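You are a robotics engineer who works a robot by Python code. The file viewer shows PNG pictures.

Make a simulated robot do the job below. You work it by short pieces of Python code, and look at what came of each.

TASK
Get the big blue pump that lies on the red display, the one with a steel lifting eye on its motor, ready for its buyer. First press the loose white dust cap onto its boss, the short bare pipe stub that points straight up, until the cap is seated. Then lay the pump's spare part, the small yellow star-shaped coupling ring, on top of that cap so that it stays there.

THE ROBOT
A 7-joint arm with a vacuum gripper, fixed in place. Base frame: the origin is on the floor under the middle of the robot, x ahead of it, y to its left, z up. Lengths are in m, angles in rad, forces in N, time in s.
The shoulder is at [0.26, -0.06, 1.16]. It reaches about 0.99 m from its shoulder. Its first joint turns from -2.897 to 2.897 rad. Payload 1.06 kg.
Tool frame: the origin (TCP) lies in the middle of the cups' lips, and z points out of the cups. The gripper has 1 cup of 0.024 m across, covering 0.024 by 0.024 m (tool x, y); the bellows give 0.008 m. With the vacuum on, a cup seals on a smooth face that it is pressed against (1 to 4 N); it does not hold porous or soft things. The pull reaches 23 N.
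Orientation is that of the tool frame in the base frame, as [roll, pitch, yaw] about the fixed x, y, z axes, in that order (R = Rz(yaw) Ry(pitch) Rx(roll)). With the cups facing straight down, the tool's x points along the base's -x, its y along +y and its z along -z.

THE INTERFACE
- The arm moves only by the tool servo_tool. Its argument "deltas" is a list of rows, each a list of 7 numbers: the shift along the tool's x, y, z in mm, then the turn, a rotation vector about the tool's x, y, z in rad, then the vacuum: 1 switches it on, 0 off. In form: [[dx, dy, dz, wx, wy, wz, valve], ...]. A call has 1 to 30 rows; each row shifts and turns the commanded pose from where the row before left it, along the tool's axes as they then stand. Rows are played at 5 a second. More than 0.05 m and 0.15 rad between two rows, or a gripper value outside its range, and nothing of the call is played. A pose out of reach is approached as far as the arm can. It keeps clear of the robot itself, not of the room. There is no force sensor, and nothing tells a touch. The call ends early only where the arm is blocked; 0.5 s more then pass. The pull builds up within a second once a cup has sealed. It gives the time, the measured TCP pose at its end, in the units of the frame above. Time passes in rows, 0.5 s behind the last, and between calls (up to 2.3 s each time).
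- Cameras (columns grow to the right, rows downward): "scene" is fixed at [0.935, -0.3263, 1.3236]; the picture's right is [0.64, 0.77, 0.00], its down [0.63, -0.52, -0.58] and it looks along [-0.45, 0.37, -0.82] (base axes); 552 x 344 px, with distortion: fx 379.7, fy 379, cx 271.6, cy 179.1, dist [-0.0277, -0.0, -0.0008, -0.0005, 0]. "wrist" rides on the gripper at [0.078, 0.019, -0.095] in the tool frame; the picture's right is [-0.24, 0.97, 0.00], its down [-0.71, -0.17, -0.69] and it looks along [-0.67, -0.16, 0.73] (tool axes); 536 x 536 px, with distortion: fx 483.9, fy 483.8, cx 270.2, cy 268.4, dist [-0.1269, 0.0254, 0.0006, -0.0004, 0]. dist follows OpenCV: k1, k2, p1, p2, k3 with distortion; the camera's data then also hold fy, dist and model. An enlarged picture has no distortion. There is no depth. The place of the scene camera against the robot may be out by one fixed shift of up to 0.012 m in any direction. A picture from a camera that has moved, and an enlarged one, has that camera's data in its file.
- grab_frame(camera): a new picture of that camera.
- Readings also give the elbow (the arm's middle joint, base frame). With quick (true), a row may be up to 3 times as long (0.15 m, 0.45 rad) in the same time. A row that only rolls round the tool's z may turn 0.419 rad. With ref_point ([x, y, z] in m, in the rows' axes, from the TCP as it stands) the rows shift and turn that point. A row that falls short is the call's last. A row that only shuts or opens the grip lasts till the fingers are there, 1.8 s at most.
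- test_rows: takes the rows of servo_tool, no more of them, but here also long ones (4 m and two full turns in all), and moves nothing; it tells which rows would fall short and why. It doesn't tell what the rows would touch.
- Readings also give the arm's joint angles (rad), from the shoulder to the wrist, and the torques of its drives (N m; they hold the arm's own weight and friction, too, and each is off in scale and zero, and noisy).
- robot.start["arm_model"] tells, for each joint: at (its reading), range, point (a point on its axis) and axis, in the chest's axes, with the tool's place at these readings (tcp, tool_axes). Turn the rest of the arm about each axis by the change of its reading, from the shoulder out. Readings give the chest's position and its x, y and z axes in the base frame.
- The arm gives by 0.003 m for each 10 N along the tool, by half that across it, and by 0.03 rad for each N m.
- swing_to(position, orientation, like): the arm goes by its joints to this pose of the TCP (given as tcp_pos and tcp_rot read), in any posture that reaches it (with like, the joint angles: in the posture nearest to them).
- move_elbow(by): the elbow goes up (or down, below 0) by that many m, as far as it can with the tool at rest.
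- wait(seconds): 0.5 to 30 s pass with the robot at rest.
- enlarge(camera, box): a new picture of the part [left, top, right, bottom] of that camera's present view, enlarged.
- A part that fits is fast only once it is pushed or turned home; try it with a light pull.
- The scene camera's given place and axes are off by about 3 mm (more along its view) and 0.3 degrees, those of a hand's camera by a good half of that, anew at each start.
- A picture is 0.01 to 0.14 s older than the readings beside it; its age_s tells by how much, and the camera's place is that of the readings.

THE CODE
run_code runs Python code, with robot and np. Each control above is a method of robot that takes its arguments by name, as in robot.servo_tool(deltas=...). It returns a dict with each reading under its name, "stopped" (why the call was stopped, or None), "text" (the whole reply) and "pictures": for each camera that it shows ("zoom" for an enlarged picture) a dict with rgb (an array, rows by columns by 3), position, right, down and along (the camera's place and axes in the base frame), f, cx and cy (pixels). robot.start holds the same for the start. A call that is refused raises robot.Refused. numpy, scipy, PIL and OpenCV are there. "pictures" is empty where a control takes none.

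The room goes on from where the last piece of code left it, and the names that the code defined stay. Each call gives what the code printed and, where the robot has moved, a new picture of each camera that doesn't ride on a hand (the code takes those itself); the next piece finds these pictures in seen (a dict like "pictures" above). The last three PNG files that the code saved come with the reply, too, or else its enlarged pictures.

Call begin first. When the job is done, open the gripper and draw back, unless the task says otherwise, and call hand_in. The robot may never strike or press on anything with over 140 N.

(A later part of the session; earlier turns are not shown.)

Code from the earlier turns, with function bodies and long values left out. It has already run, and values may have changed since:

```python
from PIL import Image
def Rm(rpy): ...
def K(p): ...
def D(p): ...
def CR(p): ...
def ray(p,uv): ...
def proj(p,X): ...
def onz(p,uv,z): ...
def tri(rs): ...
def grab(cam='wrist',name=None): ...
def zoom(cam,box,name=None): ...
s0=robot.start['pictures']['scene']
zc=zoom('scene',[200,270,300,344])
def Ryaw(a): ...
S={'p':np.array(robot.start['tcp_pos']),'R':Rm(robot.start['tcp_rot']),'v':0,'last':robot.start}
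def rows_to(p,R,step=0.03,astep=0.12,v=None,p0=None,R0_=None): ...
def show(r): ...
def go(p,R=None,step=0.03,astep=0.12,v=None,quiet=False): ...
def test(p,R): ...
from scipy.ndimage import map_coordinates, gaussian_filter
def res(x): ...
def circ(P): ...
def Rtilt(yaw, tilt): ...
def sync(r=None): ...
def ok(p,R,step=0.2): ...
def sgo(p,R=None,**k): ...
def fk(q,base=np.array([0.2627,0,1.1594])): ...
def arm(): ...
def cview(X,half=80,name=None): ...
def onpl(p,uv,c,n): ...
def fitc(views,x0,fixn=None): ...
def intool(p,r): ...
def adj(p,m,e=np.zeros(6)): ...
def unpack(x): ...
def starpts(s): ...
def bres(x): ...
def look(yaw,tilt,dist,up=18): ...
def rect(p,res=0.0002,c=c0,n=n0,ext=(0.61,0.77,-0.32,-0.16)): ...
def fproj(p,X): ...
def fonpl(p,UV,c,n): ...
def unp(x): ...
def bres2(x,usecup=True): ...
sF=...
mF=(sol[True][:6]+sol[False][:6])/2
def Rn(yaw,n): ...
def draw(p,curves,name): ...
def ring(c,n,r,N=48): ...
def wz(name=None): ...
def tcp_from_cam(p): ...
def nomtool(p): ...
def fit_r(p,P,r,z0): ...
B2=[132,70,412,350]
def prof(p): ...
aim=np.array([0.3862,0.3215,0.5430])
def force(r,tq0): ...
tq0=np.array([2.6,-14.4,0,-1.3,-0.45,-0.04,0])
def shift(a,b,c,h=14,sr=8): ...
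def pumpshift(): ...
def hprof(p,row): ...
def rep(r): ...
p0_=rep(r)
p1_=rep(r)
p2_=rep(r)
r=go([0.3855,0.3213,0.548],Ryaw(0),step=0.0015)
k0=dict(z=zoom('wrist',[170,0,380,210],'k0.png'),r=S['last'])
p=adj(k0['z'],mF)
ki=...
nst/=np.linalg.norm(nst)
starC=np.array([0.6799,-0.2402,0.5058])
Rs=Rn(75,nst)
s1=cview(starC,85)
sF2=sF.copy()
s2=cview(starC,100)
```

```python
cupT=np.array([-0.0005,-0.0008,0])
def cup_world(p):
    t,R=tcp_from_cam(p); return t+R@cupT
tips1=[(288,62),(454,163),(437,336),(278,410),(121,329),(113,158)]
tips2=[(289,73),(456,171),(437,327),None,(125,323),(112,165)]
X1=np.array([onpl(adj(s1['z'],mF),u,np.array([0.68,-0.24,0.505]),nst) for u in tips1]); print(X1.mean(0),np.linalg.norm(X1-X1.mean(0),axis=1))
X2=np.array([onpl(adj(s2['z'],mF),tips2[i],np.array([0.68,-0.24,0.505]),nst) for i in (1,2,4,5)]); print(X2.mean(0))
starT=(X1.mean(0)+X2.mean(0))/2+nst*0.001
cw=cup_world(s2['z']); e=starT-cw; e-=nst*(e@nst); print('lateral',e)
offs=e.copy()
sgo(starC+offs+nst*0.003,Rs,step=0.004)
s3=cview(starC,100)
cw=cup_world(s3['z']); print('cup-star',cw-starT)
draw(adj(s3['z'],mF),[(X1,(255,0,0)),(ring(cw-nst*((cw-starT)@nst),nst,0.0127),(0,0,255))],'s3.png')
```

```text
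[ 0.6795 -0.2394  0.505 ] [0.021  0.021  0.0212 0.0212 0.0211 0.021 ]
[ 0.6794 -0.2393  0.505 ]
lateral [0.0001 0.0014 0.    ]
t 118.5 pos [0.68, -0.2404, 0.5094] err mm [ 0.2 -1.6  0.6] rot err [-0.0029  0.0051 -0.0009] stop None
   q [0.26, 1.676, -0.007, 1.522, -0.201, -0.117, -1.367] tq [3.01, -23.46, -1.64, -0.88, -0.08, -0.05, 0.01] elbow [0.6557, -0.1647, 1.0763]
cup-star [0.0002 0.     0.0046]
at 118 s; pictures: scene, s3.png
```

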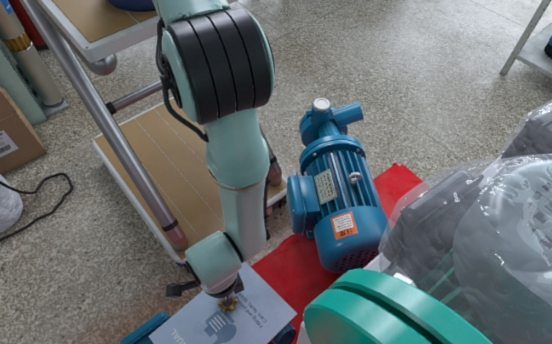

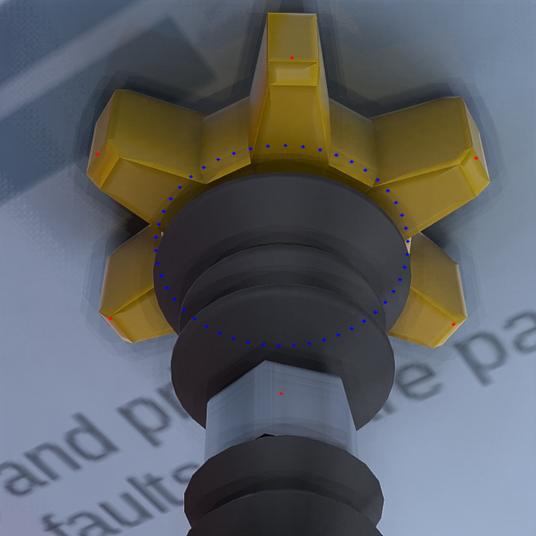

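```python
offs=offs+np.array([-0.0004,0.0001,0])
sgo(starC+offs+nst*-0.0015,Rs,step=0.0015)
s4=cview(starC,100,'s4.png'); print(cup_world(s4['z'])-starT)
print(s4['full']['rgb'][190:202,272,0])
```

```text
t 119.5 pos [0.679, -0.2409, 0.5071] err mm [-0.7 -2.2  2.8] rot err [-0.0034  0.0031 -0.001 ] stop None
   q [0.26, 1.686, -0.007, 1.51, -0.204, -0.115, -1.365] tq [1.97, -22.69, -1.7, -1.58, -0.02, -0.03, -0.06] elbow [0.6527, -0.1679, 1.073]
[ 0.0004 -0.0004  0.0005]
[114 113 112 108 105 102  48  36  59  57  56  58]
at 119 s; pictures: scene, s4.png
```

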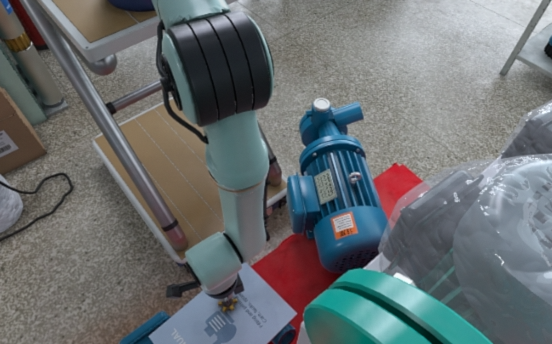

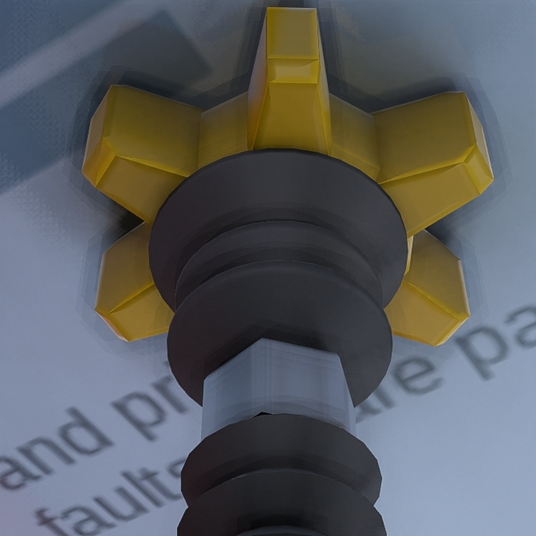

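```python
sgo(starC+offs+nst*-0.0025,Rs,step=0.0005,v=1)
r=robot.wait(seconds=1.2); show(r)
sgo(starC+offs+nst*0.012,Rs,step=0.002)
s5=wz('s5.png')
```

```text
t 120.2 pos [0.6786, -0.2404, 0.5066] err mm [-1.2 -1.7  3.3] rot err [-0.0014  0.0068 -0.0009] stop None
   q [0.262, 1.688, -0.005, 1.506, -0.206, -0.11, -1.365] tq [2.8, -12.45, 0.32, -2.32, -0.5, -0.22, 0.0] elbow [0.6527, -0.1679, 1.073]
t 121.4 pos [0.6793, -0.24, 0.5051] err mm [-0.5 -1.3  1.8] rot err [-0.002   0.0048  0.0001] stop None
   q [0.262, 1.688, -0.005, 1.506, -0.206, -0.112, -1.365] tq [2.63, -14.44, 0.62, -2.4, -0.31, -0.23, 0.0] elbow [0.6494, -0.1642, 1.0727]
t 123.5 pos [0.6787, -0.2426, 0.5178] err mm [-0.2 -3.9  0. ] rot err [-0.0039  0.0053  0.0001] stop None
   q [0.262, 1.655, -0.009, 1.55, -0.202, -0.122, -1.367] tq [1.71, -14.69, -0.11, -1.38, -0.25, -0.22, -0.04] elbow [0.6568, -0.1632, 1.0846]
at 123 s; pictures: scene, s5.png
```

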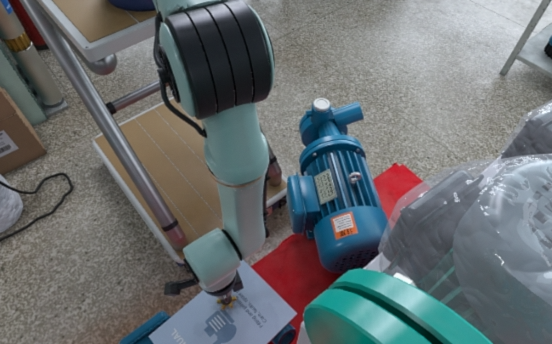

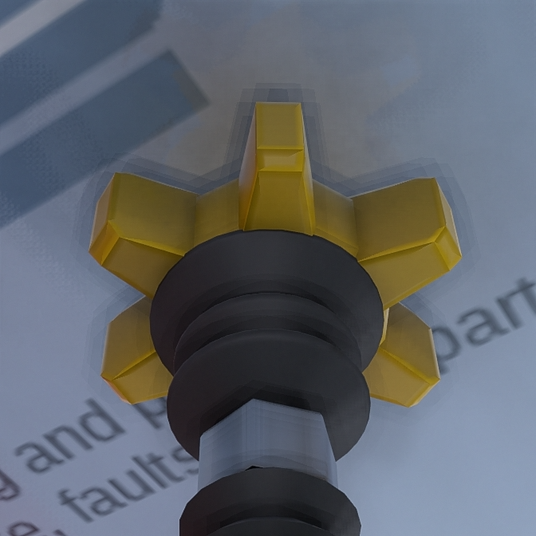

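```python
sgo(starC+offs+nst*0.04,Rs,step=0.008)
sgo([0.66,-0.21,0.66],Ryaw(75),step=0.02); arm()
sgo([0.56,0.05,0.70],Ryaw(40),step=0.02); arm()
sgo([0.3864,0.3197,0.68],Ryaw(0),step=0.02); arm()
sgo([0.3860,0.3195,0.585],Ryaw(0),step=0.015); arm()
B3=[142,45,402,305]
s6=dict(z=zoom('wrist',B3,'s6.png'),r=S['last'])
```

```text
t 124.7 pos [0.6762, -0.2413, 0.5476] err mm [-0.9 -2.4  1.9] rot err [-0.0039  0.0053  0.0001] stop None
   q [0.258, 1.585, -0.01, 1.634, -0.195, -0.138, -1.37] tq [3.81, -14.19, 0.05, -1.52, -0.54, 0.11, -0.08] elbow [0.6576, -0.1674, 1.1169]
t 126.3 pos [0.6594, -0.2123, 0.6603] err mm [-0.6 -2.3  0.3] rot err [-0.0018  0.0011 -0.0004] stop None
   q [0.185, 1.309, -0.017, 1.937, -0.15, -0.106, -1.351] tq [3.28, -13.6, 0.36, -1.83, -0.36, 0.05, -0.01] elbow [0.664, -0.1364, 1.2299]
   forearm end [ 0.665 -0.131  0.86 ] j5 [ 0.69  -0.144  1.108]
t 129.7 pos [0.5594, 0.0484, 0.7009] err mm [-0.6 -1.6  0.9] rot err [-0.0045  0.0079 -0.0045] stop None
   q [-0.332, 1.232, 0.171, 2.138, 0.648, -0.271, -0.935] tq [3.39, -13.48, 0.16, -1.85, -0.51, 0.03, -0.05] elbow [0.6375, 0.0778, 1.2594]
   forearm end [0.581 0.127 0.899] j5 [0.644 0.1   1.139]
t 133.6 pos [0.3847, 0.319, 0.6809] err mm [-1.7 -0.7  0.9] rot err [-0.0016  0.003   0.0006] stop None
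   q [-0.785, 1.379, 0.489, 1.817, 1.522, -0.482, -0.628] tq [3.0, -14.34, 0.37, -1.31, -0.52, -0.02, 0.06] elbow [0.5377, 0.2456, 1.2057]
   forearm end [0.434 0.383 0.879] j5 [0.521 0.306 1.1  ]
t 135.5 pos [0.3851, 0.3173, 0.5846] err mm [-0.9 -2.2 -0.4] rot err [-0.0016  0.003   0.0026] stop None
   q [-0.833, 1.587, 0.435, 1.613, 1.449, -0.438, -0.614] tq [2.72, -14.77, 0.28, -1.1, -0.63, 0.09, 0.03] elbow [0.5243, 0.2559, 1.1156]
   forearm end [0.432 0.384 0.784] j5 [0.512 0.314 1.009]
at 135 s; pictures: scene, s6.png
```

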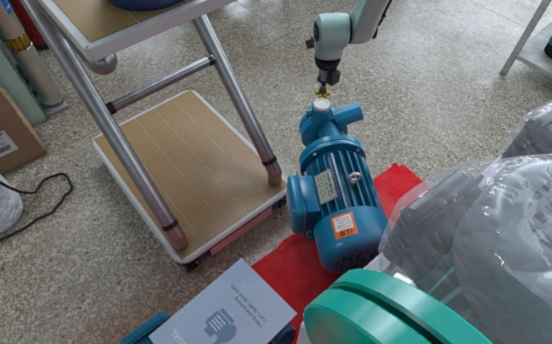

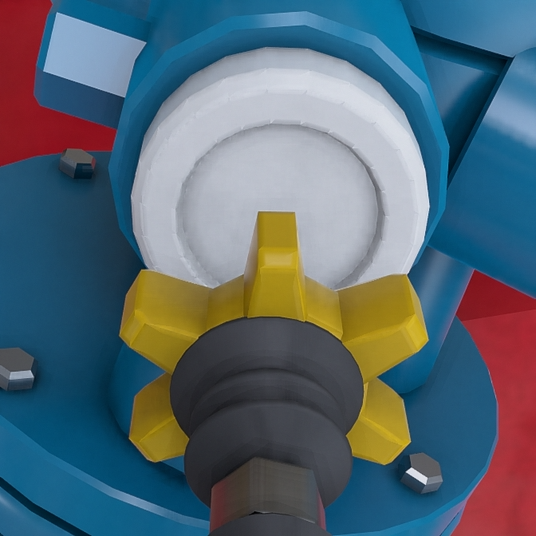

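```python
p=adj(s6['z'],mF); t,R=tcp_from_cam(s6['z']); print('tcp',t)
tips=[(279,250),(422,327),(407,431),(132,426),(126,319)]
Xs,sd=fit_r(p,tips,0.0211,t); print('ring',Xs,sd,'in tool',R.T@(Xs-t))
o,d=ray(p,(276,212)); Xt=onz(p,(279,250),Xs[2]); 
k=((Xt-o)[:2]@d[:2])/(d[:2]@d[:2]); print('tooth height',Xs[2]-(o+k*d)[2])
ki=[(274,120),(308,123),(341,137),(367,161),(383,192),(388,226),(380,259),(240,126),(208,142),(184,169),(173,203),(174,236),(186,266)]
Xc,sd=fit_r(p,ki,0.0176,[0.386,0.32,0.542]); print('cap',Xc,sd,circ([onz(p,u,0.5415) for u in ki]))
e=(Xc-Xs)[:2]; print('lateral',e)
aim=np.array([0.3860+e[0],0.3195+e[1],0.556])
assert np.linalg.norm(e)<0.004
sgo(aim.copy(),Ryaw(0),step=0.005)
s7=dict(z=zoom('wrist',B2,'s7.png'),r=S['last']); print(tcp_from_cam(s7['z'])[0])
zoom('scene',[295,75,345,120],'z5.png');
```

```text
tcp [0.3857 0.3182 0.5848]
ring [0.388  0.3175 0.5804] 0.31238467015989363 in tool [-0.0023 -0.0007  0.0044]
tooth height 0.009252594453420748
cap [0.386  0.3195 0.5421] 0.2095524471348795 (array([0.3863, 0.3194]), np.float64(0.01767008563133532), np.float64(0.00021041792525832134))
lateral [-0.002  0.002]
t 137.1 pos [0.3832, 0.3207, 0.5564] err mm [-0.8 -0.8  0.4] rot err [-0.0016  0.003   0.0026] stop None
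   q [-0.843, 1.651, 0.424, 1.538, 1.456, -0.428, -0.639] tq [2.77, -14.19, 0.21, -1.63, -0.56, 0.09, 0.02] elbow [0.5225, 0.2553, 1.0899]
[0.3843 0.3197 0.5563]
at 137 s; pictures: scene, s7.png, z5.png
```

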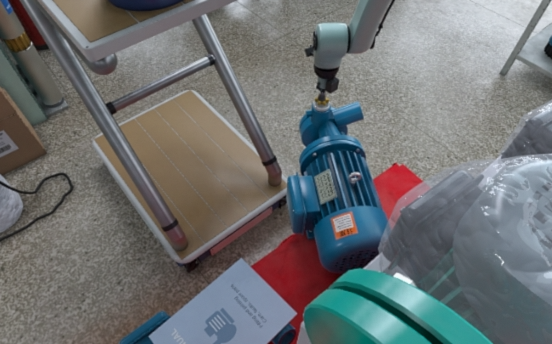

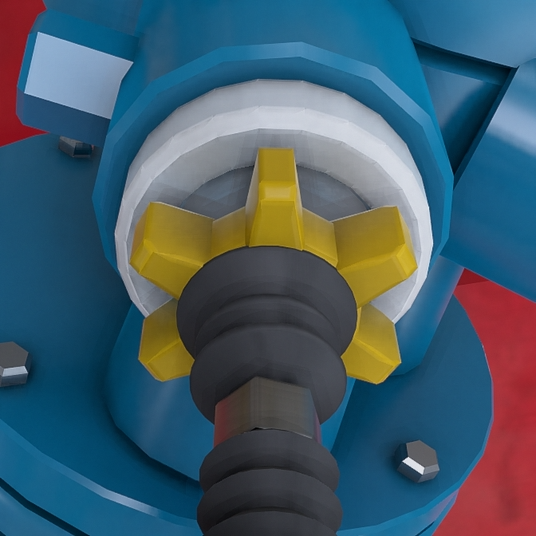

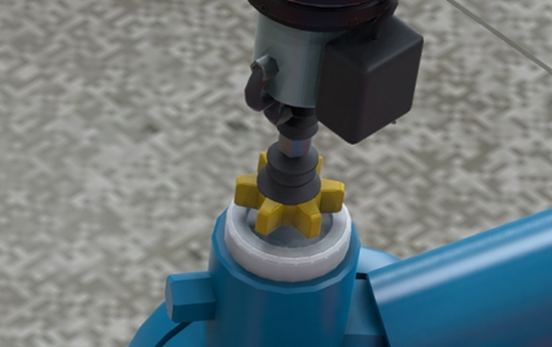

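```python
print(prof(s7['z']))
aim[0]+=0.0012; L=[]
for z in (0.554,0.5525,0.5512):
    aim[2]=z; r=go(aim.copy(),Ryaw(0),step=0.001,quiet=True); p=zoom('wrist',B2); L.append(p)
    print(z,'cam',tcp_from_cam(p)[0],'F',force(r,tq0)[0].round(1),prof(p))
Image.fromarray(np.hstack([l['rgb'] for l in L])).save('a.png')
zoom('scene',[295,75,345,120],'z5.png'); pumpshift();
```

```text
[43.4, 58.2, 79.0, 105.7, 128.1, 133.2, 147.5, 200.1, 245.0, 292.8, 296.5, 325.6, 378.8]
0.554 cam [0.3848 0.3198 0.554 ] F [ 0.  -0.6  1.6] [43.7, 58.7, 80.1, 107.3, 130.1, 134.1, 140.2, 147.2, 186.7, 200.0, 245.0, 292.7, 297.0, 325.8, 378.7]
0.5525 cam [0.3843 0.3204 0.552 ] F [-0.4 -0.4  0.4] [50.2, 65.4, 87.1, 115.4, 138.4, 142.9, 147.2, 180.6, 186.6, 199.9, 244.9, 292.7, 297.1, 325.6, 378.6]
0.5512 cam [0.3844 0.3205 0.5519] F [-0.8 -0.9  3.6] [49.6, 64.8, 86.4, 114.7, 137.8, 142.3, 147.2, 200.1, 245.0, 292.8, 297.0, 325.5, 378.7]
  pump shift px (1.15 px/mm): [('plug', [0.02, -0.02, 1.0]), ('stub', [0.02, 0.01, 1.0]), ('bolt1', [-0.05, -0.01, 1.0]), ('bolt2', [0.03, 0.05, 0.99]), ('eye', [-0.05, -0.05, 0.99]), ('floor', [-0.0, 0.0, 1.0]), ('cloth', [0.02, -0.0, 1.0])]
at 139 s; pictures: scene, a.png, z5.png
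```

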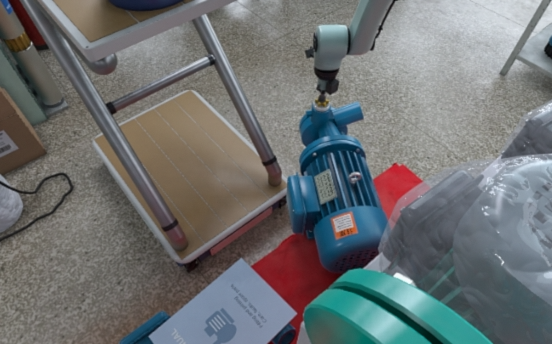

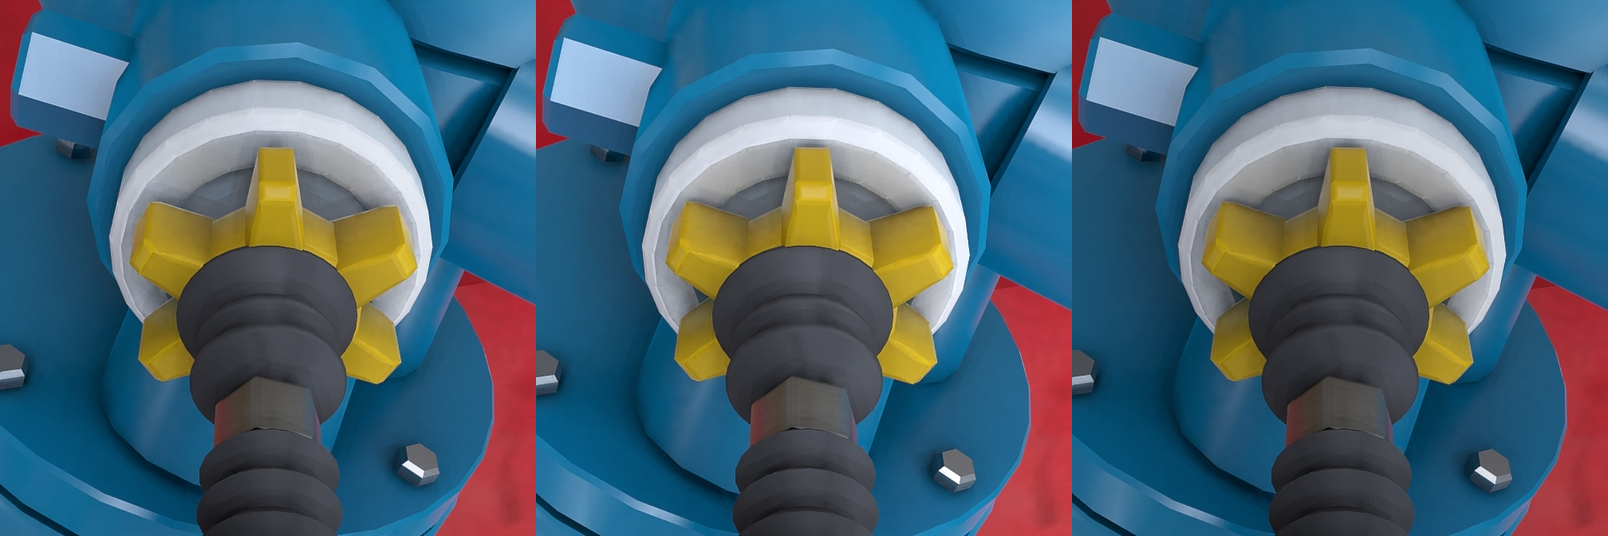

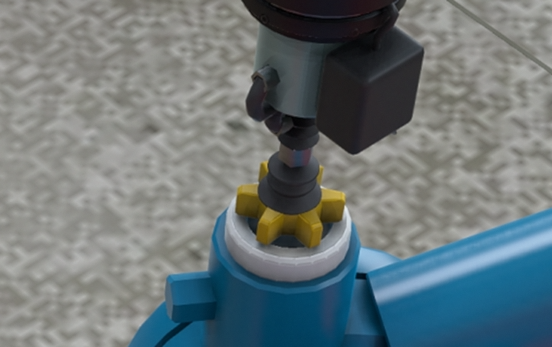

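```python
r=go(aim.copy(),Ryaw(0),v=0,quiet=True)
r=robot.wait(seconds=1.5); show(r)
sgo(aim+[0,0,0.008],Ryaw(0),step=0.001)
e0=zoom('wrist',B2,'e0.png')
sgo([0.386,0.3197,0.62],Ryaw(0),step=0.01)
e1=zoom('wrist',[170,0,380,210],'e1.png')
e2=zoom('scene',[295,75,345,120],'z5.png'); pumpshift();
```

```text
t 141.3 pos [0.3846, 0.3203, 0.5514] err mm [-0.6 -1.2  0.2] rot err [-0.0016  0.003   0.0026] stop None
   q [-0.841, 1.663, 0.422, 1.524, 1.459, -0.422, -0.649] tq [2.13, -22.78, 3.45, -0.79, 0.15, 0.01, -0.04] elbow [0.523, 0.2568, 1.085]
t 143.2 pos [0.3852, 0.3206, 0.5587] err mm [ 0.  -0.9 -0.5] rot err [-0.0016  0.003   0.0026] stop None
   q [-0.841, 1.646, 0.426, 1.543, 1.459, -0.428, -0.642] tq [3.11, -22.73, 3.37, -0.53, 0.25, -0.03, 0.1] elbow [0.5199, 0.2583, 1.091]
t 145.0 pos [0.3861, 0.3169, 0.62] err mm [ 0.1 -2.8  0. ] rot err [-0.0016  0.003   0.0006] stop None
   q [-0.82, 1.508, 0.445, 1.695, 1.463, -0.447, -0.602] tq [2.46, -23.14, 4.17, -1.19, 0.27, -0.01, -0.12] elbow [0.5288, 0.255, 1.1504]
  pump shift px (1.15 px/mm): [('plug', [0.01, -0.02, 1.0]), ('stub', [0.07, 0.09, 1.0]), ('bolt1', [-0.04, -0.0, 1.0]), ('bolt2', [0.02, 0.04, 1.0]), ('eye', [-0.09, -0.08, 0.99]), ('floor', [-0.01, 0.0, 1.0]), ('cloth', [0.01, -0.01, 1.0])]
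at 145 s; pictures: scene, e0.png, e1.png, z5.png
```

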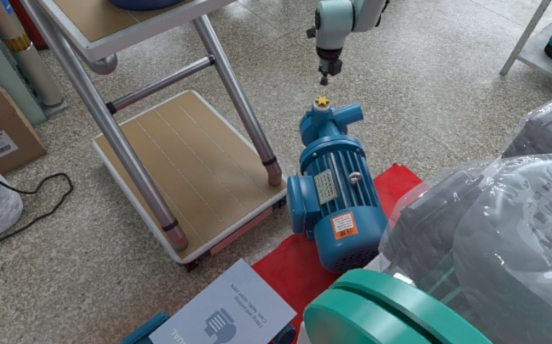

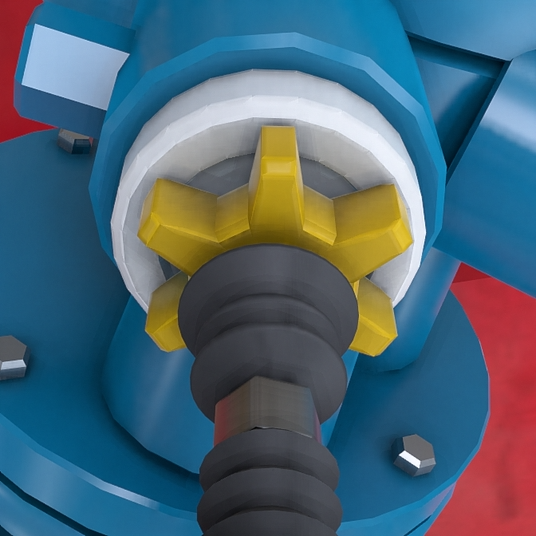

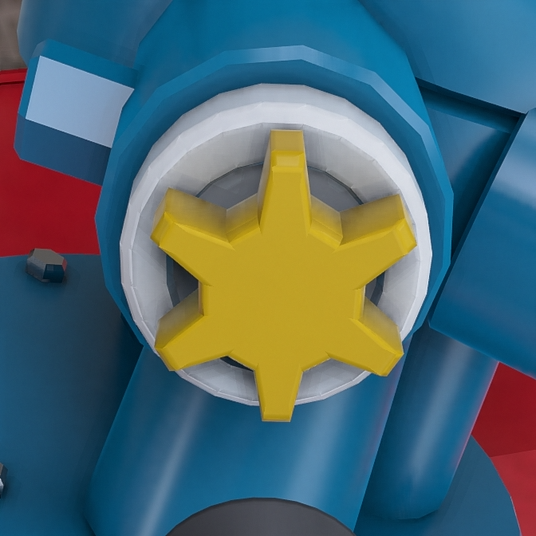

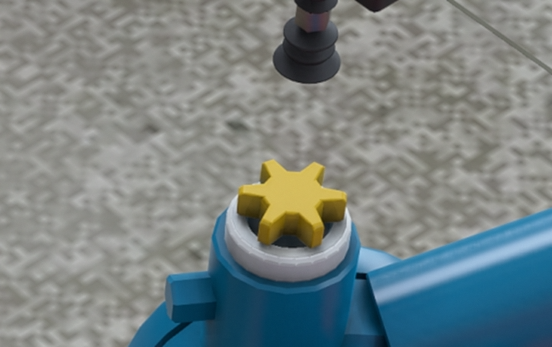

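```python
sgo([0.39,0.27,0.74],Ryaw(0),step=0.02)
r=robot.wait(seconds=6)
e3=zoom('scene',[295,75,345,120],'z5.png'); print('ring shift px',shift(e2['rgb'],e3['rgb'],(292,205),h=50)); pumpshift()
zc2=zoom('scene',[200,270,300,344]); print('manual shift px',shift(zc['rgb'],zc2['rgb'],(490,203)),shift(zc['rgb'],zc2['rgb'],(115,250)))
sn=grab('scene'); Image.fromarray(np.vstack([s0['rgb'],sn['rgb']])).save('a.png')
```

```text
t 146.8 pos [0.3895, 0.2695, 0.7395] err mm [-0.5 -0.5 -0.5] rot err [0.0004 0.003  0.0026] stop None
   q [-0.735, 1.222, 0.49, 2.044, 1.415, -0.463, -0.482] tq [2.47, -21.41, 3.05, -0.25, 0.23, 0.06, -0.06] elbow [0.5446, 0.2225, 1.2701]
ring shift px [-0.01 -0.02  1.  ]
  pump shift px (1.15 px/mm): [('plug', [0.01, -0.03, 1.0]), ('stub', [0.08, 0.08, 1.0]), ('bolt1', [0.02, 0.05, 1.0]), ('bolt2', [0.02, 0.01, 1.0]), ('eye', [-0.01, -0.01, 1.0]), ('floor', [-0.0, 0.01, 1.0]), ('cloth', [0.01, -0.01, 1.0])]
manual shift px [-0.01  0.01  1.  ] [ 0.03 -0.03  1.  ]
at 153 s; pictures: scene, z5.png, a.png
```

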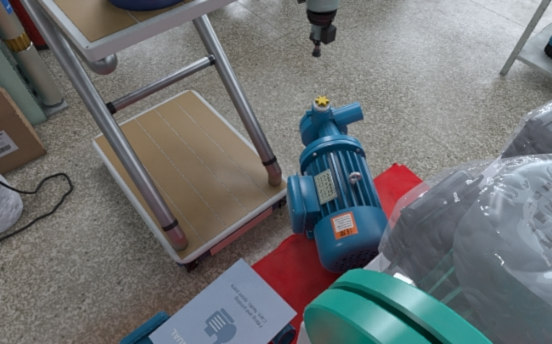

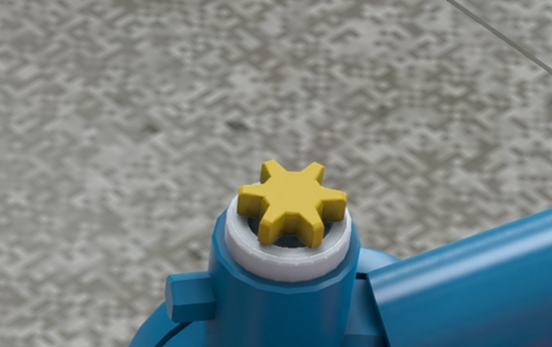

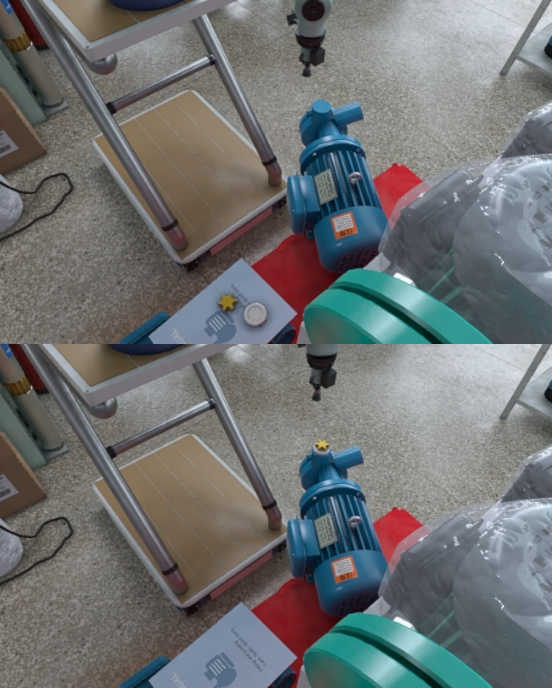

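Request:
hand_in()

```text
Handed in.
```

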